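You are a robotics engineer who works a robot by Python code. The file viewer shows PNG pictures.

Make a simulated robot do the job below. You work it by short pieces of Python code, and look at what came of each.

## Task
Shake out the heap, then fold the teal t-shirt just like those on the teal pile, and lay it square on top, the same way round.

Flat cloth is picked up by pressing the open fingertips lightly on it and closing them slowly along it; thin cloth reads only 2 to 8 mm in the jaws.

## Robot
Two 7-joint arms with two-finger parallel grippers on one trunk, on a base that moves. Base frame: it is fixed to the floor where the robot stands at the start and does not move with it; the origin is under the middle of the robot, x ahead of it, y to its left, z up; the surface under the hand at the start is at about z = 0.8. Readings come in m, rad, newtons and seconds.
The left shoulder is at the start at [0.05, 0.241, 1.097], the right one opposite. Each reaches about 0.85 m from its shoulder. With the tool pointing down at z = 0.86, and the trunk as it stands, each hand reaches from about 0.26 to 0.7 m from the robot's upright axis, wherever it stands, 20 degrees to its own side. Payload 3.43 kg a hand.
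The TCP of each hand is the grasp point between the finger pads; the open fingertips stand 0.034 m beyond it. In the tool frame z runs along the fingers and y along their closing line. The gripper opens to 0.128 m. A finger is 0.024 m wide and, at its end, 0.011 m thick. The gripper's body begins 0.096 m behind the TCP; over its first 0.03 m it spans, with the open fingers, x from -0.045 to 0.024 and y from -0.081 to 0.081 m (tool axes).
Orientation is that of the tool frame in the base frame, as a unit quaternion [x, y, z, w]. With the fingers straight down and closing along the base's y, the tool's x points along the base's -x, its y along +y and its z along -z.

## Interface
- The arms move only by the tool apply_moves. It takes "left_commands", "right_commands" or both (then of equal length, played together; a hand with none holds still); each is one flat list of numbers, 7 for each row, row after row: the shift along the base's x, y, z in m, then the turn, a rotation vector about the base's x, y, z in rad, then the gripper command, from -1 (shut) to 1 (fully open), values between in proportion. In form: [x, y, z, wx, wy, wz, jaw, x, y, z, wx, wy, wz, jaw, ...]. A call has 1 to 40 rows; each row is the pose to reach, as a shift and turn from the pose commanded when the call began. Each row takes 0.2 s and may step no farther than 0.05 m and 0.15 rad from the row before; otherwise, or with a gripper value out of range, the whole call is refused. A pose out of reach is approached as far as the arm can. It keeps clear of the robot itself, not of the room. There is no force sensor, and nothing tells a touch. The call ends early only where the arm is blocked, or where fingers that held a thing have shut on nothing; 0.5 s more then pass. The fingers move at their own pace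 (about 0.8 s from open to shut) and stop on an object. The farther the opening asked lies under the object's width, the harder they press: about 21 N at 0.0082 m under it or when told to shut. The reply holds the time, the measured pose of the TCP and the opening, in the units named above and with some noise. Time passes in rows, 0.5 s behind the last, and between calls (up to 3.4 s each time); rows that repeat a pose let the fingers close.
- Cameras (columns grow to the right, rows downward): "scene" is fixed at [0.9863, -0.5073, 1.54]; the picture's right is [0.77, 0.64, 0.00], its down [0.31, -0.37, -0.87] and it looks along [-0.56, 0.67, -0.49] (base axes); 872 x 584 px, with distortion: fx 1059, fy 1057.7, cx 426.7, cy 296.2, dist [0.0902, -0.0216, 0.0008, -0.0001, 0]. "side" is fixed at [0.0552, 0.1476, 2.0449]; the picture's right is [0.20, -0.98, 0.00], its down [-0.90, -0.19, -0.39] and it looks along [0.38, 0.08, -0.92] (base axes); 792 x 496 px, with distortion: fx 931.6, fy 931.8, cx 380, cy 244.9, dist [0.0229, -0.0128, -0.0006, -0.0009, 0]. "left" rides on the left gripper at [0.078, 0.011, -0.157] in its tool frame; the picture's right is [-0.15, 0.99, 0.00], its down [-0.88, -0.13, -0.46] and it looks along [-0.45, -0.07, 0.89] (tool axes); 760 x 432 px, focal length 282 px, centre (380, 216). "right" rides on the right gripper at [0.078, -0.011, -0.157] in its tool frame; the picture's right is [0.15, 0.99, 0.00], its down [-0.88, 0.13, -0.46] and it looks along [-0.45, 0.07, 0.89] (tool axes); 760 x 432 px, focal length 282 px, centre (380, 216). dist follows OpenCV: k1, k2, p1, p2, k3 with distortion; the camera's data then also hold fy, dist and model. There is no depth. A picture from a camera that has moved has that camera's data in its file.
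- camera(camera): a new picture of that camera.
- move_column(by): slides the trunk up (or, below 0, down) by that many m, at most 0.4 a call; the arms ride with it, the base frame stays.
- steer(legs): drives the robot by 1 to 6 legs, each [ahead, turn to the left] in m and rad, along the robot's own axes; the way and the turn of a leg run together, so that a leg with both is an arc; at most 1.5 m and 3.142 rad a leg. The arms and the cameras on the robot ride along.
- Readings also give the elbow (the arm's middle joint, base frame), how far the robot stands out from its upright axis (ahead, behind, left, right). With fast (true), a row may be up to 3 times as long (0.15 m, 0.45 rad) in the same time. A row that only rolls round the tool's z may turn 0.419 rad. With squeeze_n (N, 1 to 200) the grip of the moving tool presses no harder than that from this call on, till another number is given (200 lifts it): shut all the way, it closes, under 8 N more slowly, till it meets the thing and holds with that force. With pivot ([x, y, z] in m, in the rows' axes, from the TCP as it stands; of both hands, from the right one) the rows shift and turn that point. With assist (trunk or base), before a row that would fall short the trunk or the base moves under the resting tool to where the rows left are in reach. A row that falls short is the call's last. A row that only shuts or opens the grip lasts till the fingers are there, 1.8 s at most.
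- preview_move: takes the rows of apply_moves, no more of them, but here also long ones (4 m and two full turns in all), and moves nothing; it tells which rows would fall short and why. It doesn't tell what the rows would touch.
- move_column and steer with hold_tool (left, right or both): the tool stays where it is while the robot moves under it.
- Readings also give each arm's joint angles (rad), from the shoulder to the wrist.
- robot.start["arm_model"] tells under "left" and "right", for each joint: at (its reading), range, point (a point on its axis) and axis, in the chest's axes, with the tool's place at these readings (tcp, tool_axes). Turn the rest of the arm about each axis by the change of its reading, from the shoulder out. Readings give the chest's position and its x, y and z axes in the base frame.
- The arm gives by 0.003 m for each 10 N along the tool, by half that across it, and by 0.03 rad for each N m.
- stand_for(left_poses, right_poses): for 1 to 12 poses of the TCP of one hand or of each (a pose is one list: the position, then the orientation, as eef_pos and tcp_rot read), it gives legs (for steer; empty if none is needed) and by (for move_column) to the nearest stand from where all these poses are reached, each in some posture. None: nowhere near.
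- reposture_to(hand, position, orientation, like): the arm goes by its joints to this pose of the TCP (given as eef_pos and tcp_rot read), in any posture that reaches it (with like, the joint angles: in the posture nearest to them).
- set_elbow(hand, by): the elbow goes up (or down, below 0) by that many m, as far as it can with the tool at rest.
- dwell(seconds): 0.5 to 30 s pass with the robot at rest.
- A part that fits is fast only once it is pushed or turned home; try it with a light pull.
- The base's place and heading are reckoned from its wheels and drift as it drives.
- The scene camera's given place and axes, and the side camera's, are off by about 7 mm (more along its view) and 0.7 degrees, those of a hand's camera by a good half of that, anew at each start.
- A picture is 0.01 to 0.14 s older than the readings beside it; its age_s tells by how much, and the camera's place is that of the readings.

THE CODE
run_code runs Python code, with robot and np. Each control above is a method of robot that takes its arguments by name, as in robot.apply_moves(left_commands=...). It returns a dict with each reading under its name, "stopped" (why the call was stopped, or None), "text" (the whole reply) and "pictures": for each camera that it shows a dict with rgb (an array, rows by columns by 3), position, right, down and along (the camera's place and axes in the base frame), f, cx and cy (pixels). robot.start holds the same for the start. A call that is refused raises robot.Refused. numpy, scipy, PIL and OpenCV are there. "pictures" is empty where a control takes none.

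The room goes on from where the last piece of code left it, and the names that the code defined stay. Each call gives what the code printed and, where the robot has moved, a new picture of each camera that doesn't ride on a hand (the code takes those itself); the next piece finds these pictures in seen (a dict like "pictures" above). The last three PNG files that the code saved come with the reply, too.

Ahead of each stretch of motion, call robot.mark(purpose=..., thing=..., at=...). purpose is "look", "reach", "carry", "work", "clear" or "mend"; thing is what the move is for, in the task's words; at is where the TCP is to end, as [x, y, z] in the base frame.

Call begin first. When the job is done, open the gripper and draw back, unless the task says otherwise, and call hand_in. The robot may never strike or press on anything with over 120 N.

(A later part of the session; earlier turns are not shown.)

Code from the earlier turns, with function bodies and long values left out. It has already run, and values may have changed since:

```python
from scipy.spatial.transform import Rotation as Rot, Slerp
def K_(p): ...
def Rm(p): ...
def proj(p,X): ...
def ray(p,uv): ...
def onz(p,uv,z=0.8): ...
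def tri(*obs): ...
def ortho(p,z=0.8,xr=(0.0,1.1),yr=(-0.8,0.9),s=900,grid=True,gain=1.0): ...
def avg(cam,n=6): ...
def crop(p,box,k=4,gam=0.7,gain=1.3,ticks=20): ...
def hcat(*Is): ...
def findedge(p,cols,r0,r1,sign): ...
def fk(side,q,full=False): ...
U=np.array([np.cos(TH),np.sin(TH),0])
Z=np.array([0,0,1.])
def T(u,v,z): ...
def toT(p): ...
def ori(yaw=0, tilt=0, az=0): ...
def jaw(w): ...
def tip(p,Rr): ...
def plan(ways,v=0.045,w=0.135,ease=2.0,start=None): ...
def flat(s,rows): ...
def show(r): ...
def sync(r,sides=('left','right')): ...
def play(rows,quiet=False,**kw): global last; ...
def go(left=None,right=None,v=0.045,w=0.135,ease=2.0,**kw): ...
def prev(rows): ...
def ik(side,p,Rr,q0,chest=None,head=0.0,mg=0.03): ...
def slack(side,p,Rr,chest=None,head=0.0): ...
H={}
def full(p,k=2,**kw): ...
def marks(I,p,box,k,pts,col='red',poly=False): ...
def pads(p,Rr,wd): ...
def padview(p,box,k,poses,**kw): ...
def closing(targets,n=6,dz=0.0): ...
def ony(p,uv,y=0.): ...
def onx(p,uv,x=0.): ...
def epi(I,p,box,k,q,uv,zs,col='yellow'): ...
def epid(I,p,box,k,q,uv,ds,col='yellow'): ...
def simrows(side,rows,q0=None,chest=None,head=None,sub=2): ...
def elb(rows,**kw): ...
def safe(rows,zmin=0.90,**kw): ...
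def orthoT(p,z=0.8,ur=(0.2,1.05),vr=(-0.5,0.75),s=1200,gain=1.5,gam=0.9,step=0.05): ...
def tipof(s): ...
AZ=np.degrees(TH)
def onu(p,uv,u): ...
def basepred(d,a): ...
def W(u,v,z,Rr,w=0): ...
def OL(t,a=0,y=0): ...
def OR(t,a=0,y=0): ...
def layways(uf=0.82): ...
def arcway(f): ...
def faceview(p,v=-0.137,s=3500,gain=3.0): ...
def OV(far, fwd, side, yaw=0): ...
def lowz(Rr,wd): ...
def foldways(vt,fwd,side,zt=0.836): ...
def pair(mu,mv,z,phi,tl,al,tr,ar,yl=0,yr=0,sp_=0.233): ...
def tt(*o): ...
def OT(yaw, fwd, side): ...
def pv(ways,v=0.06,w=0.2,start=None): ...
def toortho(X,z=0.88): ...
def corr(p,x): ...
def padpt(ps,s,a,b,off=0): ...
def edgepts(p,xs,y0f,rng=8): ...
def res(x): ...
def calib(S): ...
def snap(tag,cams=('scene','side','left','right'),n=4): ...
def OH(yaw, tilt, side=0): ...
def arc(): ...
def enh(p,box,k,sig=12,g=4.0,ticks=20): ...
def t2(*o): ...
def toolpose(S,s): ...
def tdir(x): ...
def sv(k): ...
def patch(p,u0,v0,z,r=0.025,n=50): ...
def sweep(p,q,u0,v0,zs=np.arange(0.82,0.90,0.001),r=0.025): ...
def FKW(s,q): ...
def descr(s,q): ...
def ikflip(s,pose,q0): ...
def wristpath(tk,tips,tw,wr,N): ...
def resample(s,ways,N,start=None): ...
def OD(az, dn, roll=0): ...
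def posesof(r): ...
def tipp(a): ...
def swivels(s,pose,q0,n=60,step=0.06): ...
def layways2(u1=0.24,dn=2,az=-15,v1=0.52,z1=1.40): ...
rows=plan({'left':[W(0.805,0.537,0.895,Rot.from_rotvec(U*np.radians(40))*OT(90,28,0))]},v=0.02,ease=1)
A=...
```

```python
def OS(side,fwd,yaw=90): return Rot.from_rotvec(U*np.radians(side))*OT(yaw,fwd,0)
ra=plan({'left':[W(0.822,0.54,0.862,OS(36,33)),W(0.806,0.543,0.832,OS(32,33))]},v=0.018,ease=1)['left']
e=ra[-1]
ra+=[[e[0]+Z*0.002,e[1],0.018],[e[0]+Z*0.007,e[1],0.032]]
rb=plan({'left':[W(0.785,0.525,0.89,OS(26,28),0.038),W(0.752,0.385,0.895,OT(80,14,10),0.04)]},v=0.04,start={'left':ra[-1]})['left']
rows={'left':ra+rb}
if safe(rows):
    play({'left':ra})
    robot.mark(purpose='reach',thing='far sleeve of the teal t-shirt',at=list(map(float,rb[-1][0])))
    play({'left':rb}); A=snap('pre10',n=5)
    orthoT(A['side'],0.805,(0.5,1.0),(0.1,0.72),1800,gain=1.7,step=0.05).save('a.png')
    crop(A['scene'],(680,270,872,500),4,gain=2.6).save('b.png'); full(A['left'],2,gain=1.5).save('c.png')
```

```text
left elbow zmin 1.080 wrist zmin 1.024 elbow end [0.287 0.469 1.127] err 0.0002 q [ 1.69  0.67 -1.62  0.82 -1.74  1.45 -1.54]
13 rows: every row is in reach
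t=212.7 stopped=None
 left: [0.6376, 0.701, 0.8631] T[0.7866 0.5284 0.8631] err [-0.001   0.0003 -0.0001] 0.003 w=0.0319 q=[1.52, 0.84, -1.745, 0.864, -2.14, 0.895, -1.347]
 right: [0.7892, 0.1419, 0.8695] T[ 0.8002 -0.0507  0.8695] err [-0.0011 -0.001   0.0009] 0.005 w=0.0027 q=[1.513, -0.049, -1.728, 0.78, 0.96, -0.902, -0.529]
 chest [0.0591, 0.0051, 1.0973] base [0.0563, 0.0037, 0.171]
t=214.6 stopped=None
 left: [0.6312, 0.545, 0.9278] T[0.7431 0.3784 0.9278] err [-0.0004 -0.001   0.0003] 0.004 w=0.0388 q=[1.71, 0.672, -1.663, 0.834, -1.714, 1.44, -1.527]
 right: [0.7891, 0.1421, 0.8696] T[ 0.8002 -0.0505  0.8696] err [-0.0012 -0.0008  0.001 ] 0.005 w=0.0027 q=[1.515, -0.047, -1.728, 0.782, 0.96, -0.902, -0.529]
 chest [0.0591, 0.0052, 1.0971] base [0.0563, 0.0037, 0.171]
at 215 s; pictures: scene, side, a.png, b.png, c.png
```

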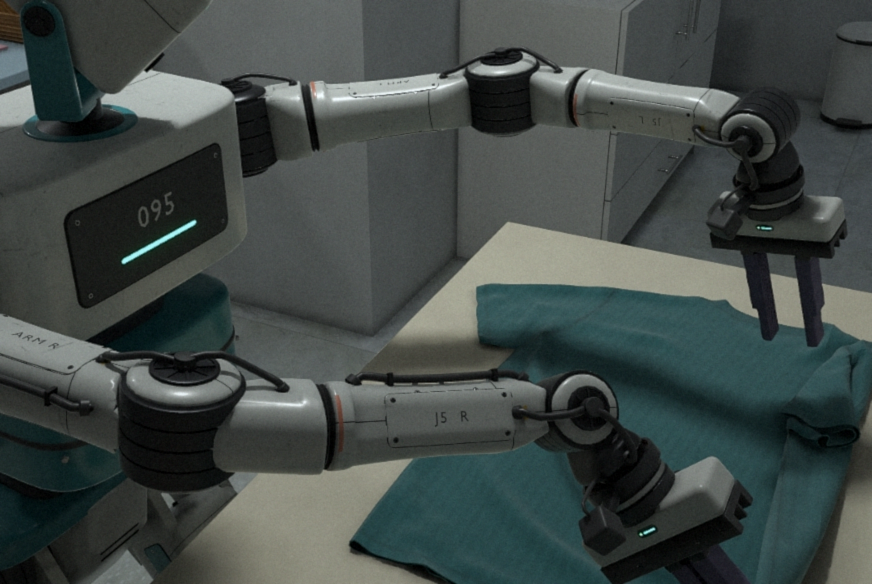

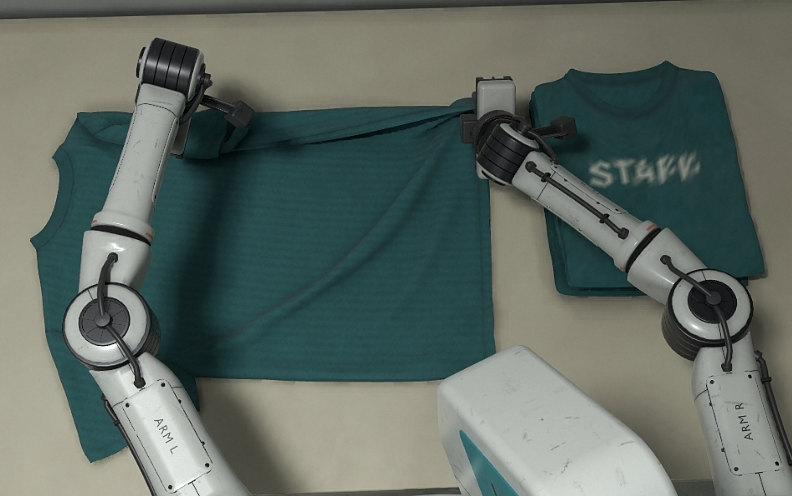

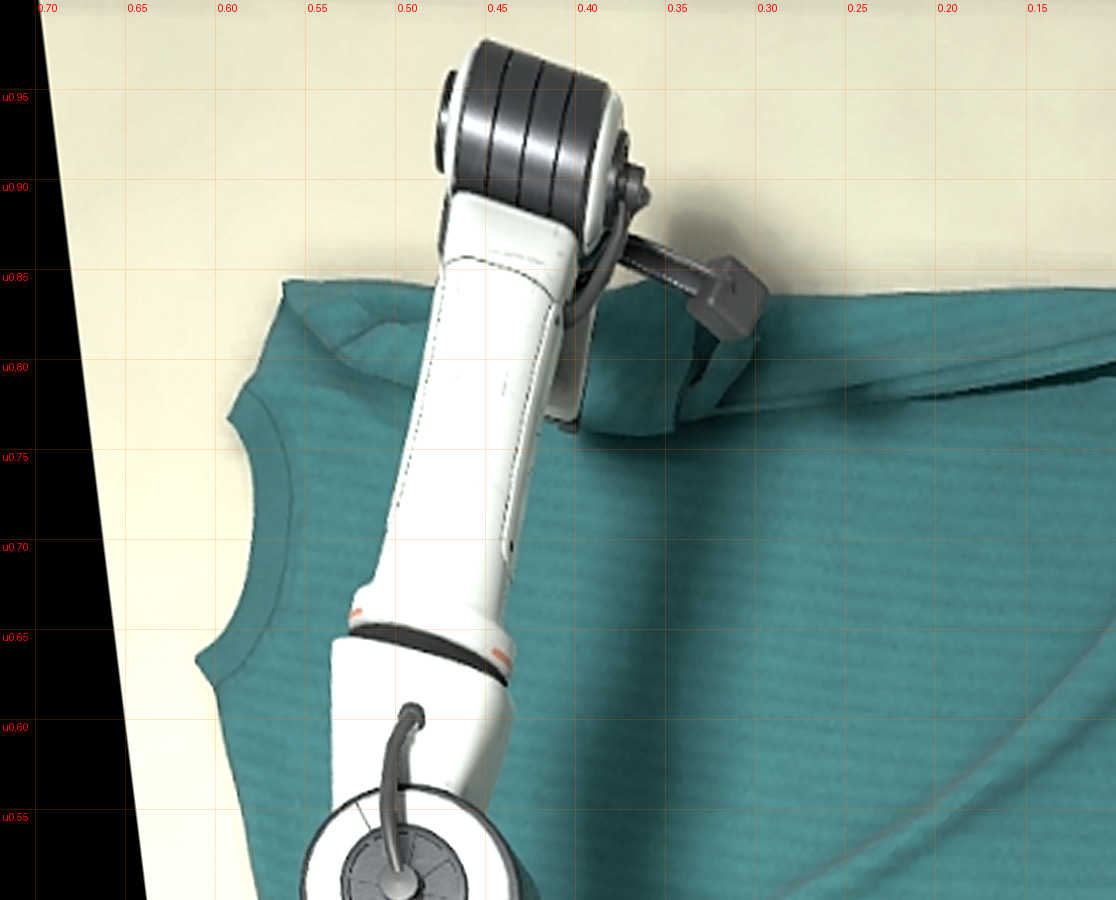

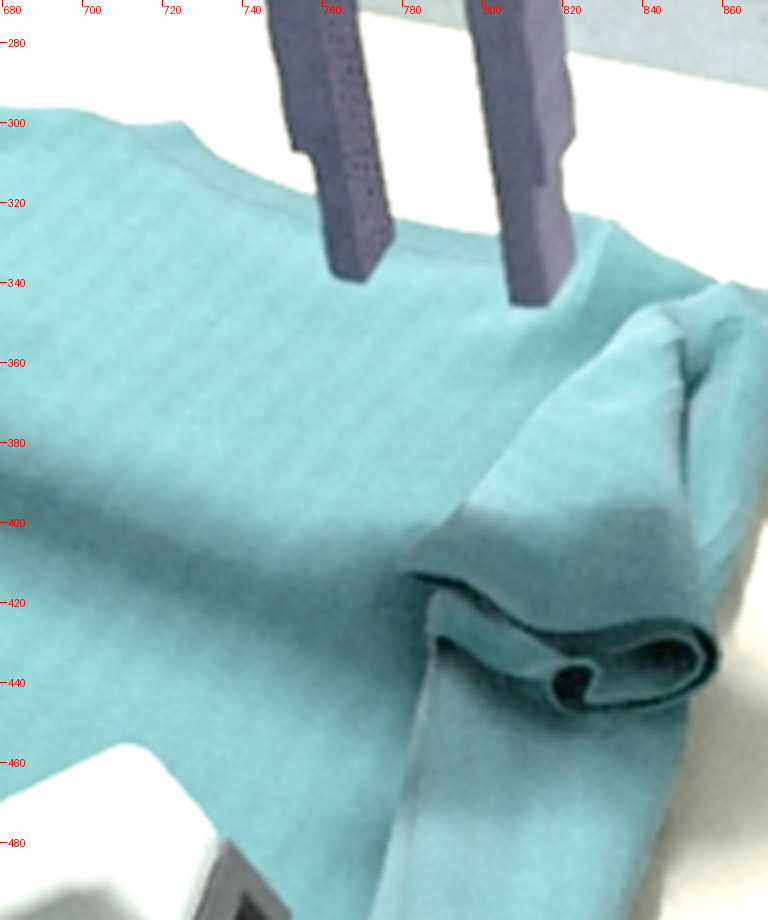

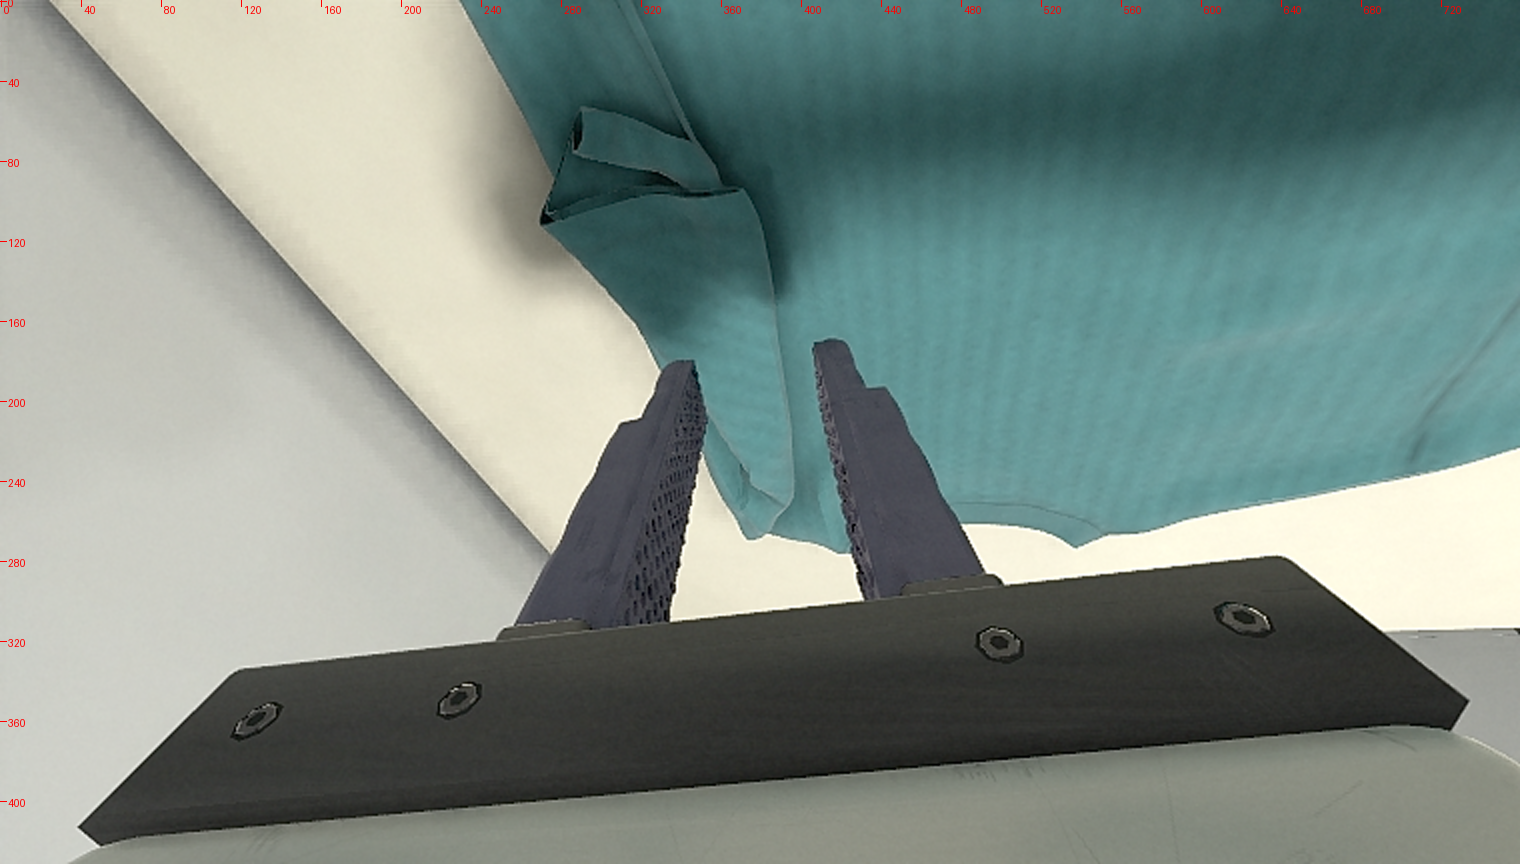

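```python
ps_=proj(A['side'],T(0.76,0.346,0.805)); print(ps_)
print('tip',tt(('left',(371,94)),('side',tuple(ps_))),tt(('left',(371,94)),('scene',(779,410))))
print('armpit',tt(('left',(347,70)),('scene',(787,428))))
print('fold far',tt(('left',(270,110)),('scene',(858,432))))
print('edge',[toT(onz(A['left'],uv,0.835)).round(3).tolist() for uv in [(371,94),(380,115),(386,160),(393,220)]])
print('collar',tt(('left',(537,272)),('side',(31,240))),'far tip',tt(('left',(421,275)),('side',(52,157))),'corner',tt(('left',(374,268)),('side',(77,113))))
crop(A['left'],(250,30,450,200),6,gain=1.8).save('a.png')
```

```text
[217.6817346  156.94327611]
tip ([0.7606, 0.3448, 0.8026], [2.0, 1.1]) ([0.7569, 0.3398, 0.8203], [3.0, 2.2])
armpit ([0.7705, 0.3181, 0.8141], [2.8, 2.1])
fold far ([0.8422, 0.3229, 0.8298], [1.0, 0.8])
edge [[0.75, 0.335, 0.835], [0.749, 0.352, 0.835], [0.758, 0.392, 0.835], [0.775, 0.461, 0.835]]
collar ([0.6357, 0.6123, 0.7996], [0.3, 0.3]) far tip ([0.7795, 0.5989, 0.7956], [4.2, 4.0]) corner ([0.8405, 0.5613, 0.8099], [0.4, 0.4])
at 215 s; pictures: a.png
```

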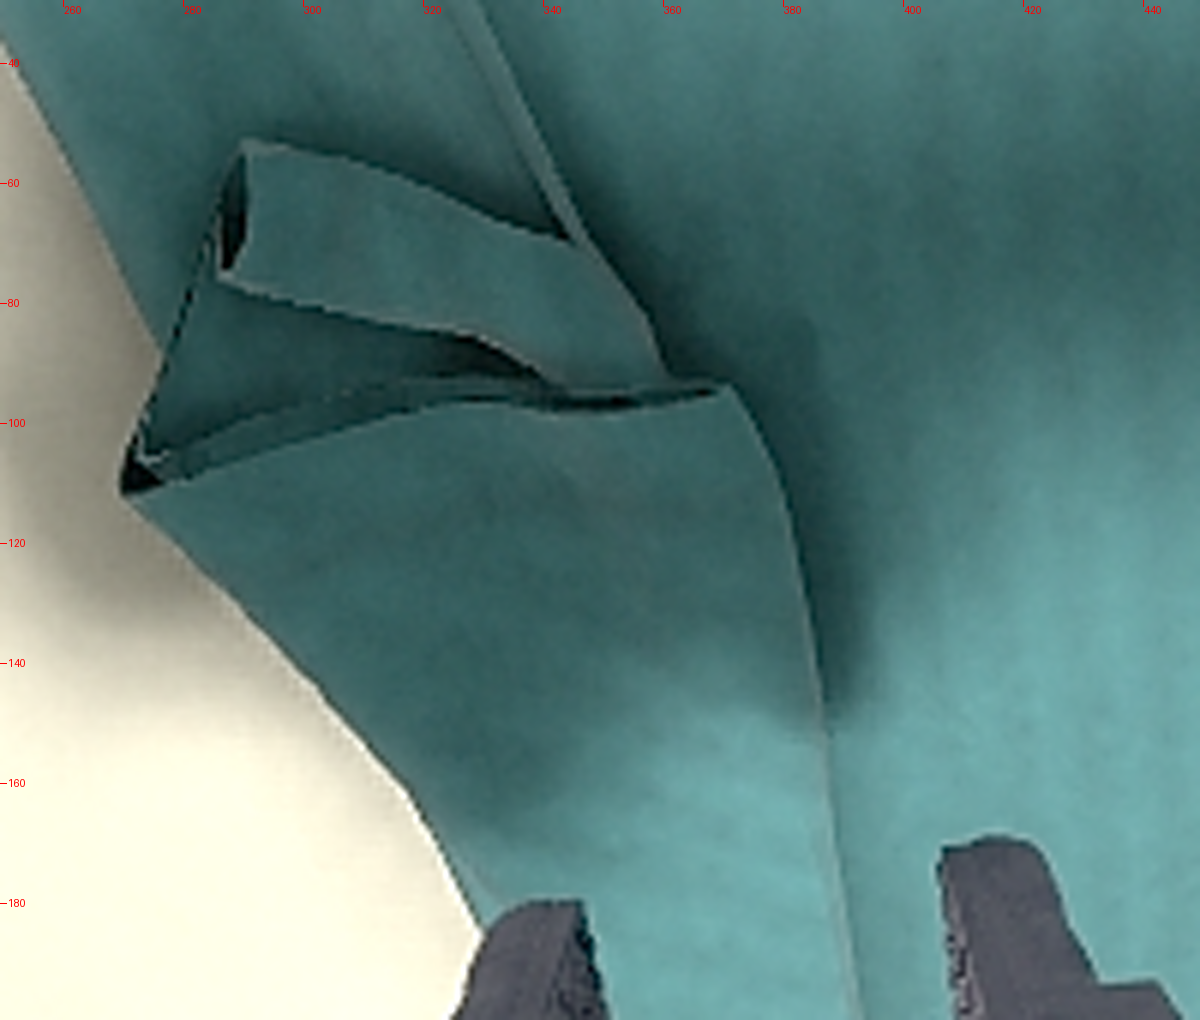

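```python
ps=posesof(H['pre10_r'])
padview(A['scene'],(740,300,850,370),9,[ps[0]],gain=2.6,ticks=10).save('a.png')
crop(A['scene'],(760,380,872,460),9,gain=2.8,ticks=10).save('b.png')
for q in pads(*ps[0]): print(np.round(proj(A['scene'],np.array(q)),1).tolist())
```

```text
[[810.6, 331.1], [802.7, 343.9], [812.6, 345.5], [820.5, 332.6]]
[[776.7, 326.1], [768.6, 338.6], [759.2, 337.2], [767.4, 324.8]]
at 215 s; pictures: a.png, b.png
```

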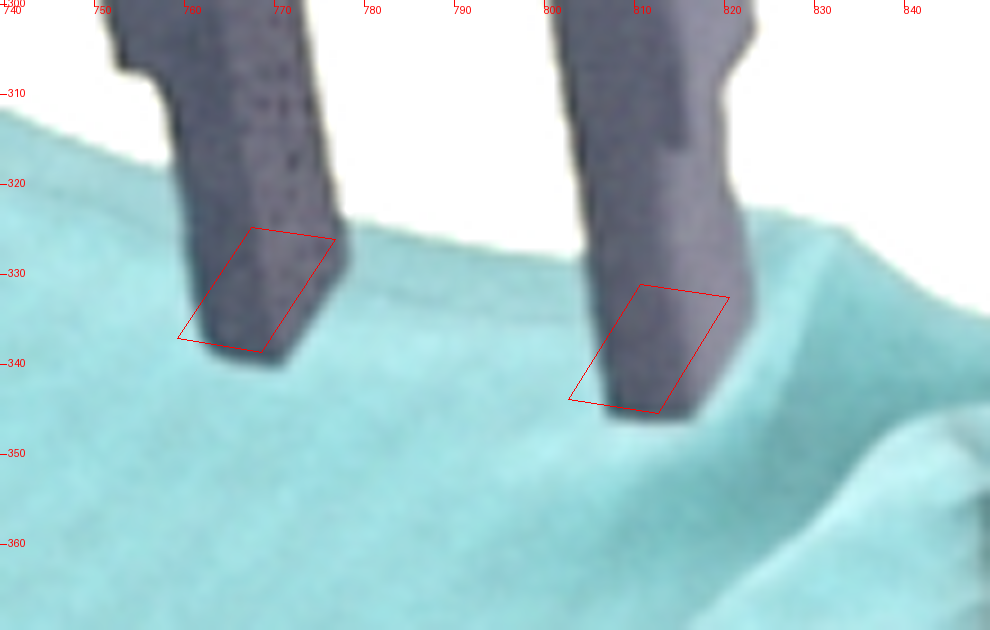

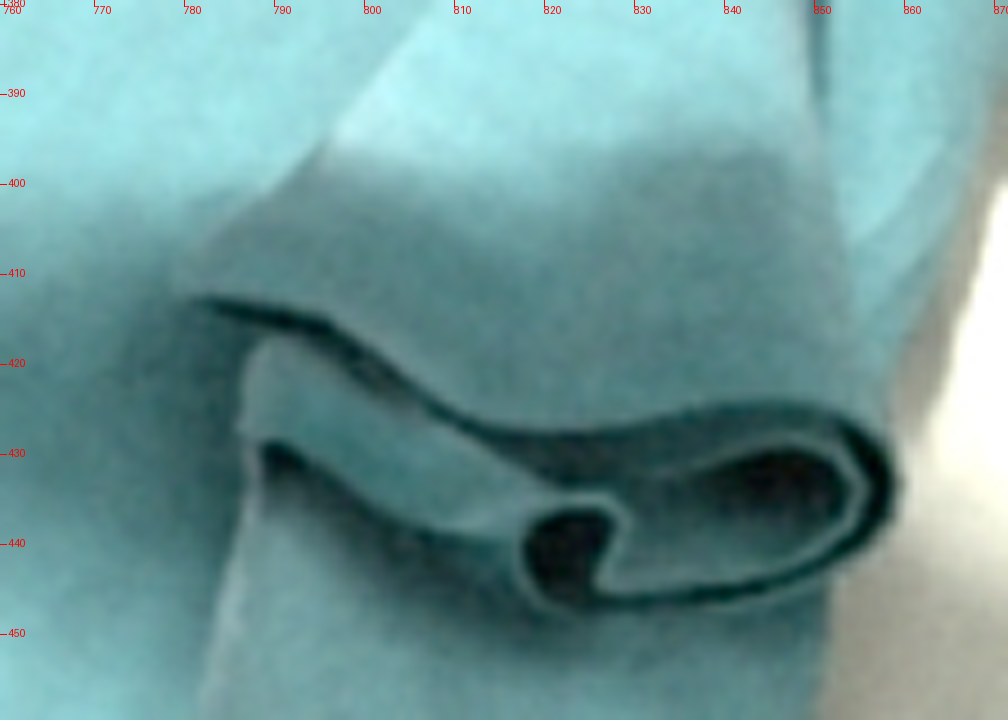

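```python
print('tip',tt(('left',(371,94)),('scene',(776,408.5))),'under',tt(('left',(359,90)),('scene',(786,416))))
Rs=OT(86,13,3)
g=W(0.7645,0.3535,0.8185,Rs,0.04); print(np.round([[toT(c) for c in q] for q in pads(*g)],4))
rows=plan({'left':[W(0.763,0.356,0.84,Rs,0.04),g]},v=0.028,ease=1.5)
rows['left']+=[[g[0]-U*0.0065*(i+1)/4,Rs,0.04*(1-(i+1)/4)] for i in range(4)]
if safe(rows):
    r=play(rows)
    if r['left_width']>0.0015: go(left=[W(0.735,0.362,0.85,OT(80,12,3),0)],v=0.02,ease=1)
    A=snap('g10',n=4)
    crop(A['scene'],(720,320,872,480),5,gain=2.6).save('b.png'); crop(A['left'],(200,0,560,300),3,gain=1.6).save('c.png')
```

```text
tip ([0.7548, 0.3387, 0.8228], [1.3, 1.0]) under ([0.7659, 0.3344, 0.8183], [2.9, 2.2])
[[[0.7848 0.3638 0.8237]
  [0.7831 0.3399 0.8221]
  [0.7938 0.339  0.8245]
  [0.7954 0.3629 0.8261]]

 [[0.7459 0.3671 0.8149]
  [0.7442 0.3432 0.8133]
  [0.7336 0.3441 0.8109]
  [0.7352 0.368  0.8125]]]
left elbow zmin 1.093 wrist zmin 1.081 elbow end [0.298 0.459 1.093] err 0.0003 q [ 1.56  0.63 -1.62  0.74 -1.63  1.32 -1.45]
8 rows: every row is in reach
t=216.7 stopped=None
 left: [0.6446, 0.5213, 0.8513] T[0.7505 0.3522 0.8513] err [ 0.      0.0005 -0.0003] 0.001 w=0.0027 q=[1.557, 0.627, -1.613, 0.742, -1.639, 1.318, -1.449]
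 right: [0.7892, 0.1419, 0.8695] T[ 0.8002 -0.0507  0.8695] err [-0.0011 -0.001   0.0009] 0.005 w=0.0027 q=[1.515, -0.047, -1.728, 0.782, 0.96, -0.902, -0.529]
 chest [0.0591, 0.0051, 1.0971] base [0.0563, 0.0037, 0.171]
t=217.6 stopped=None
 left: [0.6199, 0.524, 0.883] T[0.7271 0.3607 0.883 ] err [-0.0009  0.0003 -0.0002] 0.003 w=0.0027 q=[1.62, 0.733, -1.611, 0.909, -1.641, 1.396, -1.491]
 right: [0.7892, 0.1419, 0.8694] T[ 0.8002 -0.0507  0.8694] err [-0.0011 -0.001   0.0008] 0.005 w=0.0027 q=[1.515, -0.047, -1.728, 0.782, 0.96, -0.902, -0.529]
 chest [0.0591, 0.0052, 1.0971] base [0.0563, 0.0037, 0.171]
at 218 s; pictures: scene, side, b.png, c.png
```

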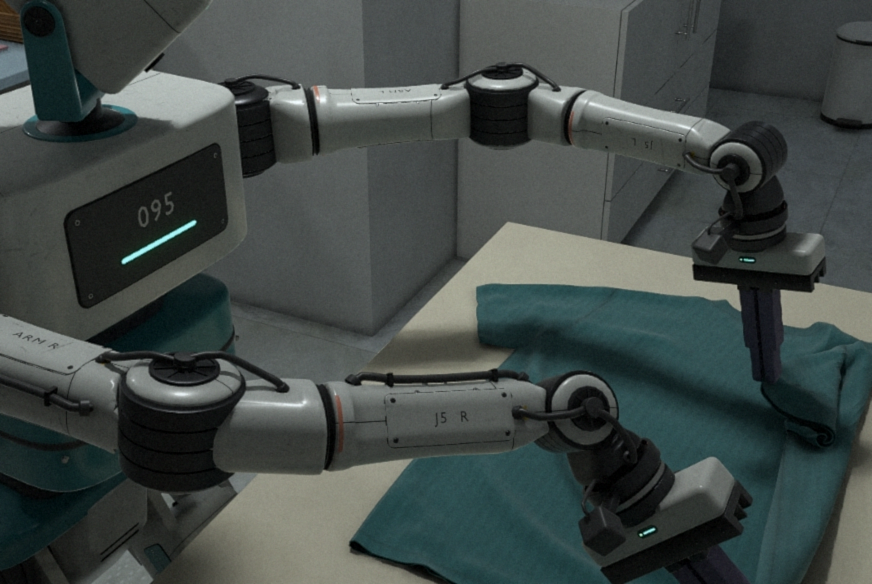

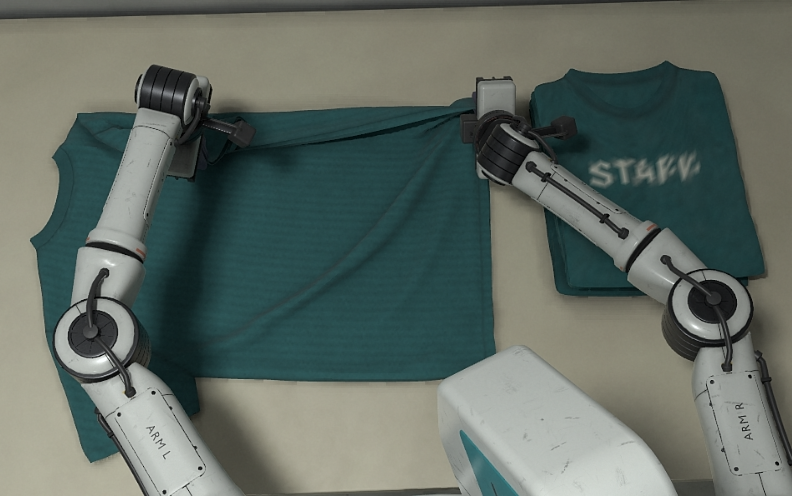

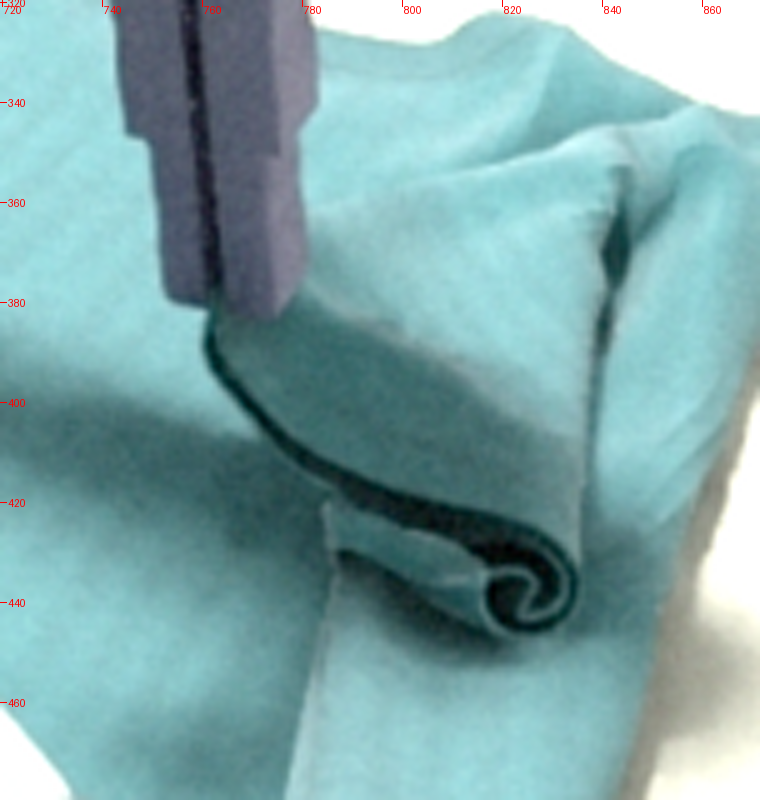

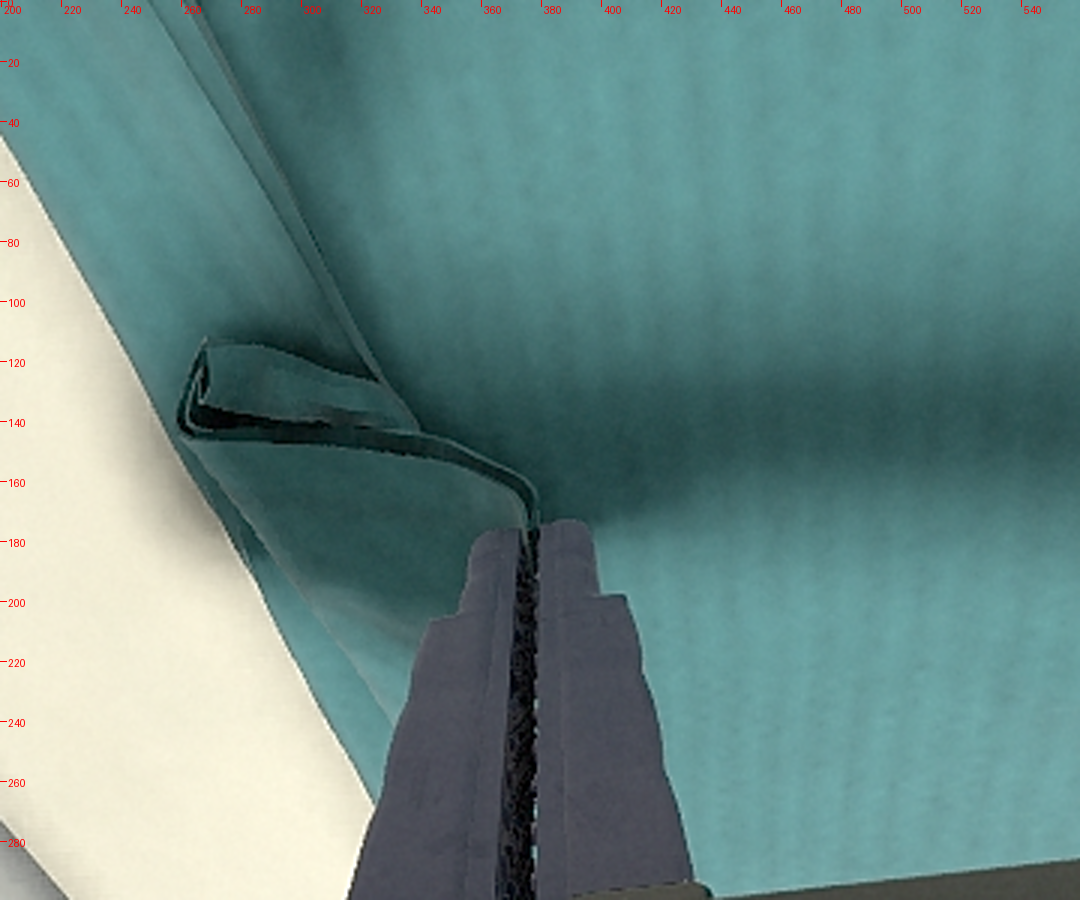

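```python
wl=[W(0.675,0.392,0.868,OT(62,10,3),0),W(0.622,0.435,0.84,OT(42,8,4),0)]
wr=[W(0.775,-0.046,0.865,OR(45,2)),W(0.722,-0.04,0.832,OR(45,2))]
rows=plan({'left':wl,'right':wr},v=0.02)
robot.mark(purpose='work',thing='fold the far side of the t-shirt onto its back',at=list(map(float,wl[-1][0])))
if safe(rows):
    play(rows); A=snap('fold4',n=5)
    orthoT(A['side'],0.805,(0.22,1.0),(-0.25,0.75),1400,gain=1.7,step=0.05).save('a.png')
    crop(A['scene'],(560,270,872,584),3,gain=2.6).save('b.png'); full(A['right'],2,gain=1.6).save('c.png')
```

```text
left elbow zmin 1.107 wrist zmin 1.107 elbow end [0.168 0.545 1.107] err 0.0003 q [ 1.65  1.13 -1.65  1.38 -1.65  1.46 -2.09]
right elbow zmin 1.080 wrist zmin 1.023 elbow end [ 0.459 -0.205  1.085] err 0.0003 q [ 1.55  0.17 -1.78  1.4   0.79 -1.11 -0.13]
9 rows: every row is in reach
t=220.0 stopped=None
 left: [0.4959, 0.568, 0.8735] T[0.6172 0.4331 0.8735] err [-0.0001  0.0004 -0.0001] 0.007 w=0.0027 q=[1.632, 1.134, -1.628, 1.374, -1.649, 1.464, -2.096]
 right: [0.6871, 0.126, 0.8566] T[ 0.6973 -0.0418  0.8566] err [-0.0004 -0.0011  0.0006] 0.002 w=0.0027 q=[1.557, 0.173, -1.789, 1.41, 0.796, -1.108, -0.12]
 chest [0.0592, 0.0051, 1.0972] base [0.0563, 0.0037, 0.171]
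at 220 s; pictures: scene, side, a.png, b.png, c.png
```

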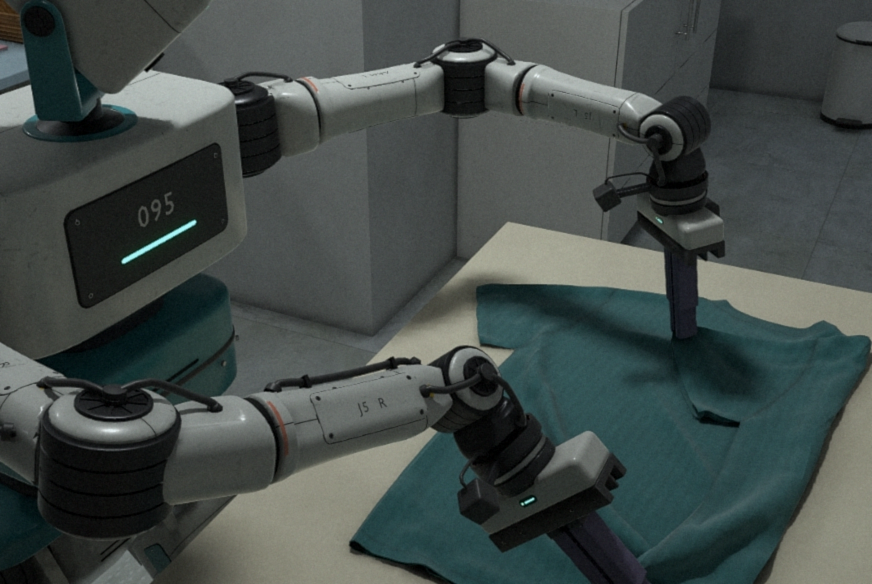

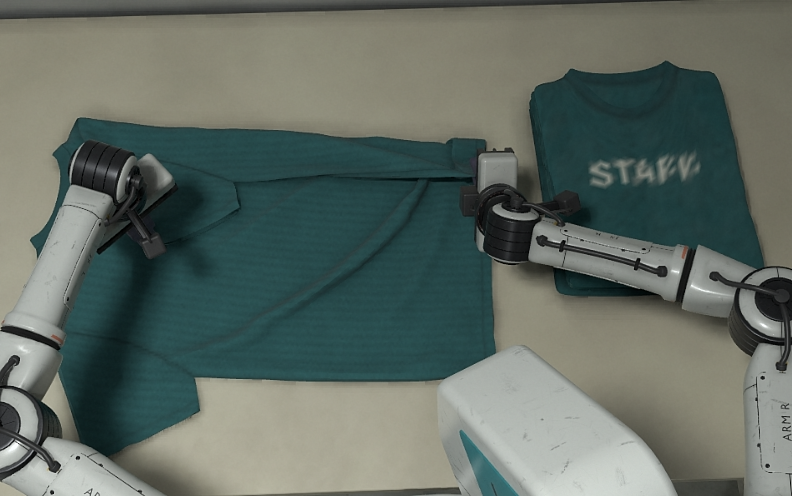

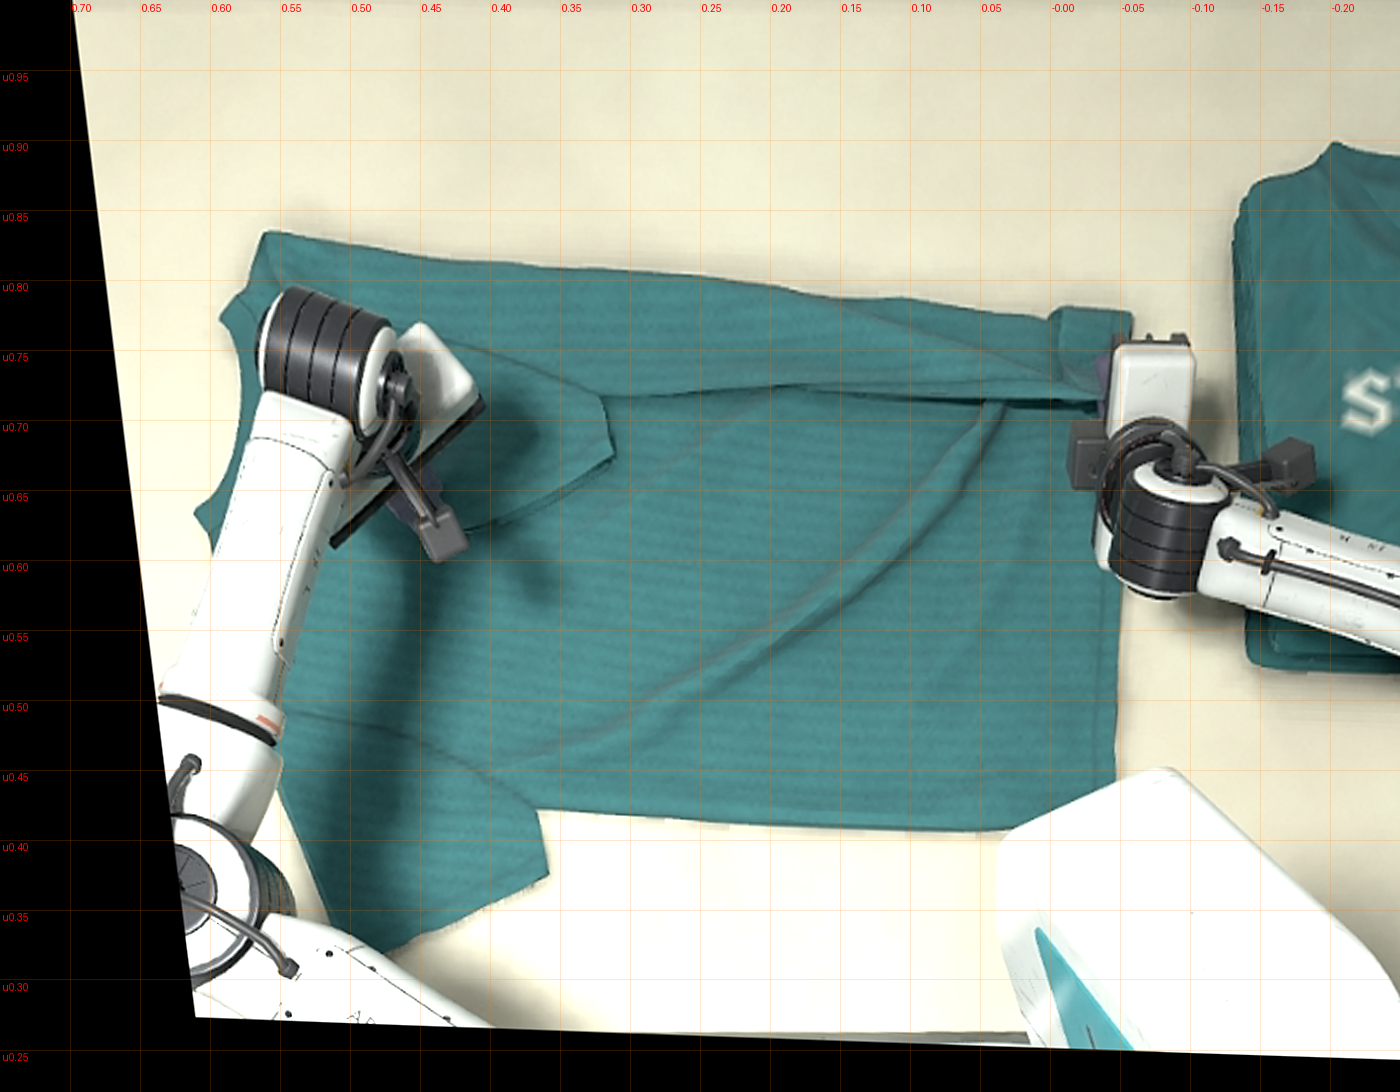

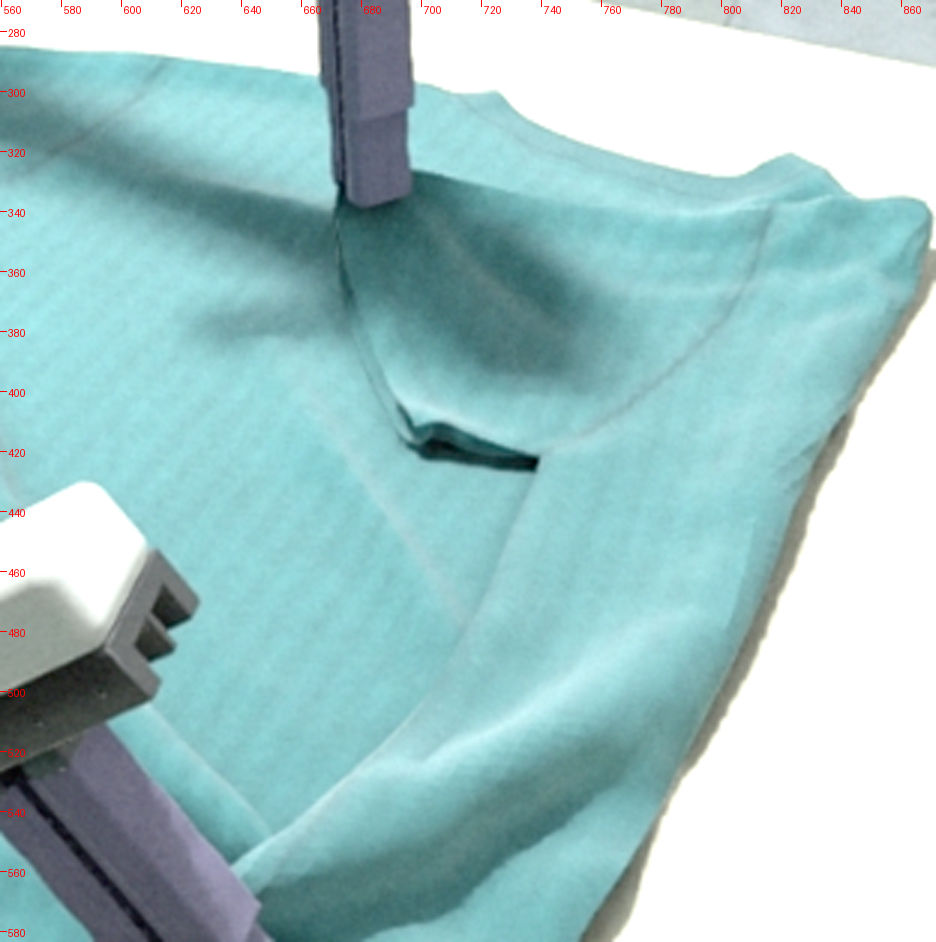

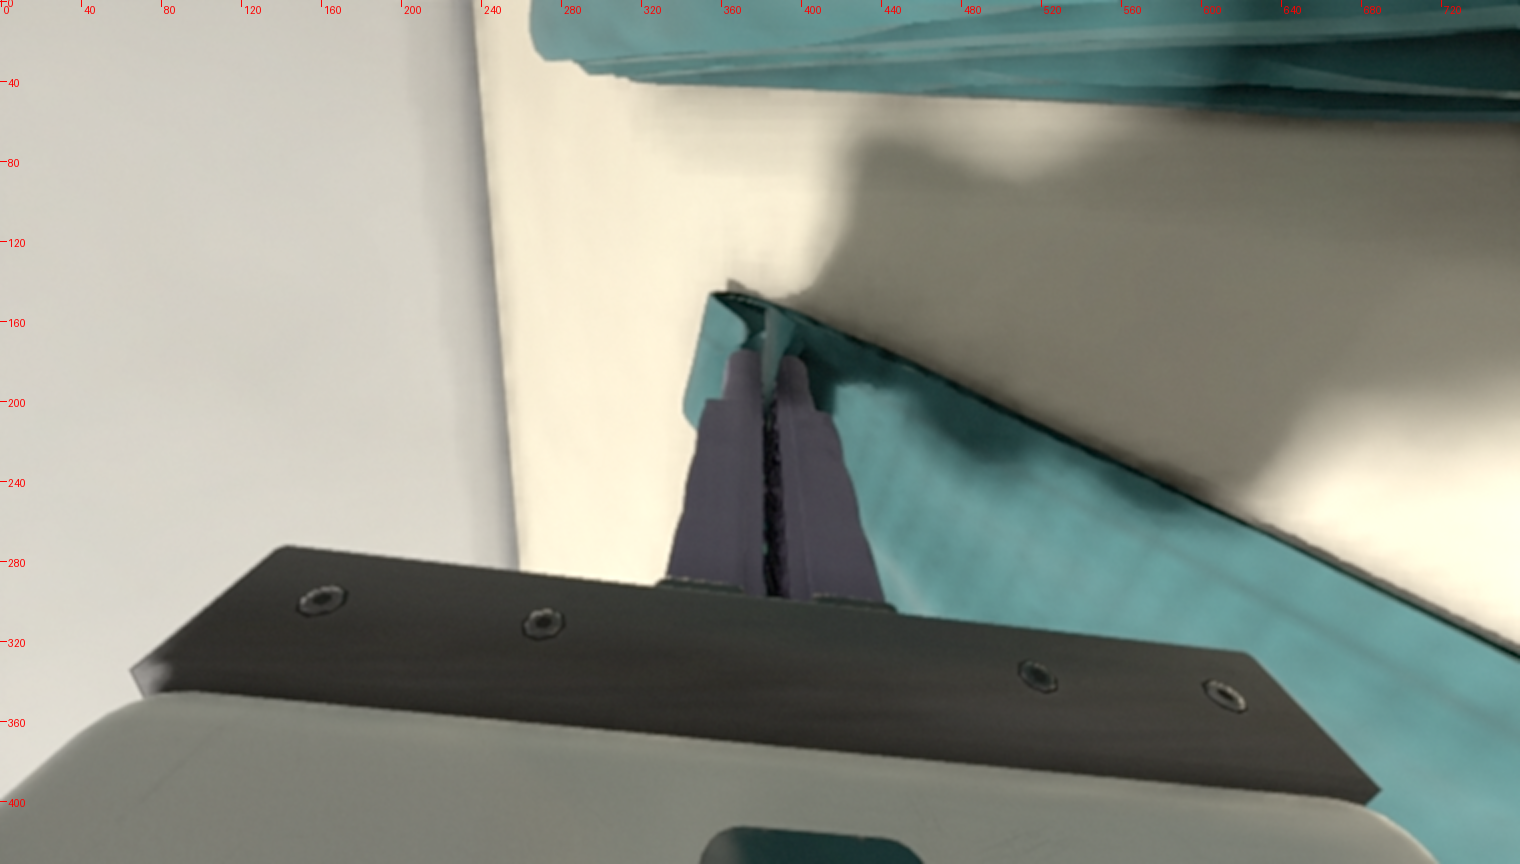

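```python
tipN=toT(onz(H['pre10']['side'],(91,462.5),0.803)); print('near sleeve tip',tipN,'hem corner',toT(onz(A['scene'],(351,546),0.803)), 'first pass',toT(onz(H['pre4']['scene'],(351,546),0.803)))
Rs2=OT(40,8,4)
ra=plan({'left':[W(0.613,0.437,0.819,Rs2)],'right':[W(0.712,-0.04,0.828,OR(46,2))]},v=0.014,ease=1)
e={s:ra[s][-1] for s in ra}
n_=-np.sign(Rs2.as_matrix()[:,1]@U)*Rs2.as_matrix()[:,1]; n_[2]=0; print(tdir(n_))
for k,wd in enumerate((0.018,0.036)):
    ra['left'].append([e['left'][0]+n_*wd*0.35+Z*0.002*(k+1),e['left'][1],wd])
    ra['right'].append([e['right'][0]-U*0.006*(k+1)+Z*0.001*(k+1),e['right'][1],wd*0.85])
RLn=ori(AZ+113,8,AZ+23); RRn=OR(8,0)
rb=plan({'left':[W(0.59,0.452,0.865,OT(48,10,4),0.04),W(tipN[0]+0.022,tipN[1]-0.018,0.875,RLn,0.04)],'right':[W(0.66,-0.045,0.862,OR(42,3),0.035),W(0.415,-0.04,0.875,RRn,0.04)]},start={s:ra[s][-1] for s in ra})
if safe({s:ra[s]+rb[s] for s in ra}):
    play(ra)
    robot.mark(purpose='reach',thing='near sleeve and near hem corner of the t-shirt',at=list(map(float,rb['left'][-1][0])))
    play(rb); A=snap('pre11',n=5)
    orthoT(A['side'],0.805,(0.22,1.0),(-0.25,0.75),1400,gain=1.7,step=0.05).save('a.png')
    full(A['left'],2,gain=1.5).save('b.png'); full(A['right'],2,gain=1.6).save('c.png')
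```

```text
near sleeve tip [0.3121 0.4974 0.803 ] hem corner [ 0.4207 -0.0515  0.803 ] first pass [ 0.4207 -0.0515  0.803 ]
[-0.64, 0.77, 0.0]
left elbow zmin 1.073 wrist zmin 1.086 elbow end [-0.112  0.504  1.073] err 0.0002 q [ 1.76  2.09 -1.51  2.26 -1.59  1.69 -0.94]
right elbow zmin 1.086 wrist zmin 1.016 elbow end [ 0.458 -0.238  1.135] err 0.0003 q [ 1.69  0.28 -1.53  2.02  1.57 -1.6   0.1 ]
15 rows: every row is in reach
t=221.4 stopped=None
 left: [0.4764, 0.5746, 0.8566] T[0.5999 0.4442 0.8566] err [-0.0003 -0.0003  0.    ] 0.003 w=0.0357 q=[1.602, 1.201, -1.634, 1.438, -1.663, 1.429, -2.136]
 right: [0.6657, 0.121, 0.8541] T[ 0.6753 -0.0415  0.8541] err [-0.0001 -0.0007  0.0005] 0.003 w=0.0308 q=[1.567, 0.201, -1.815, 1.524, 0.747, -1.148, -0.03]
 chest [0.0592, 0.0051, 1.0965] base [0.0563, 0.0037, 0.171]
t=224.2 stopped=None
 left: [0.206, 0.5423, 0.909] T[0.3296 0.4774 0.909 ] err [-0.0001 -0.0002  0.0003] 0.002 w=0.0395 q=[1.77, 2.091, -1.524, 2.26, -1.592, 1.691, -0.942]
 right: [0.4072, 0.0587, 0.9095] T[ 0.4094 -0.0403  0.9095] err [-0.0007 -0.0005  0.0008] 0.003 w=0.0407 q=[1.705, 0.279, -1.543, 2.019, 1.576, -1.588, 0.098]
 chest [0.0592, 0.0051, 1.0982] base [0.0563, 0.0037, 0.171]
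at 224 s; pictures: scene, side, a.png, b.png, c.png
```

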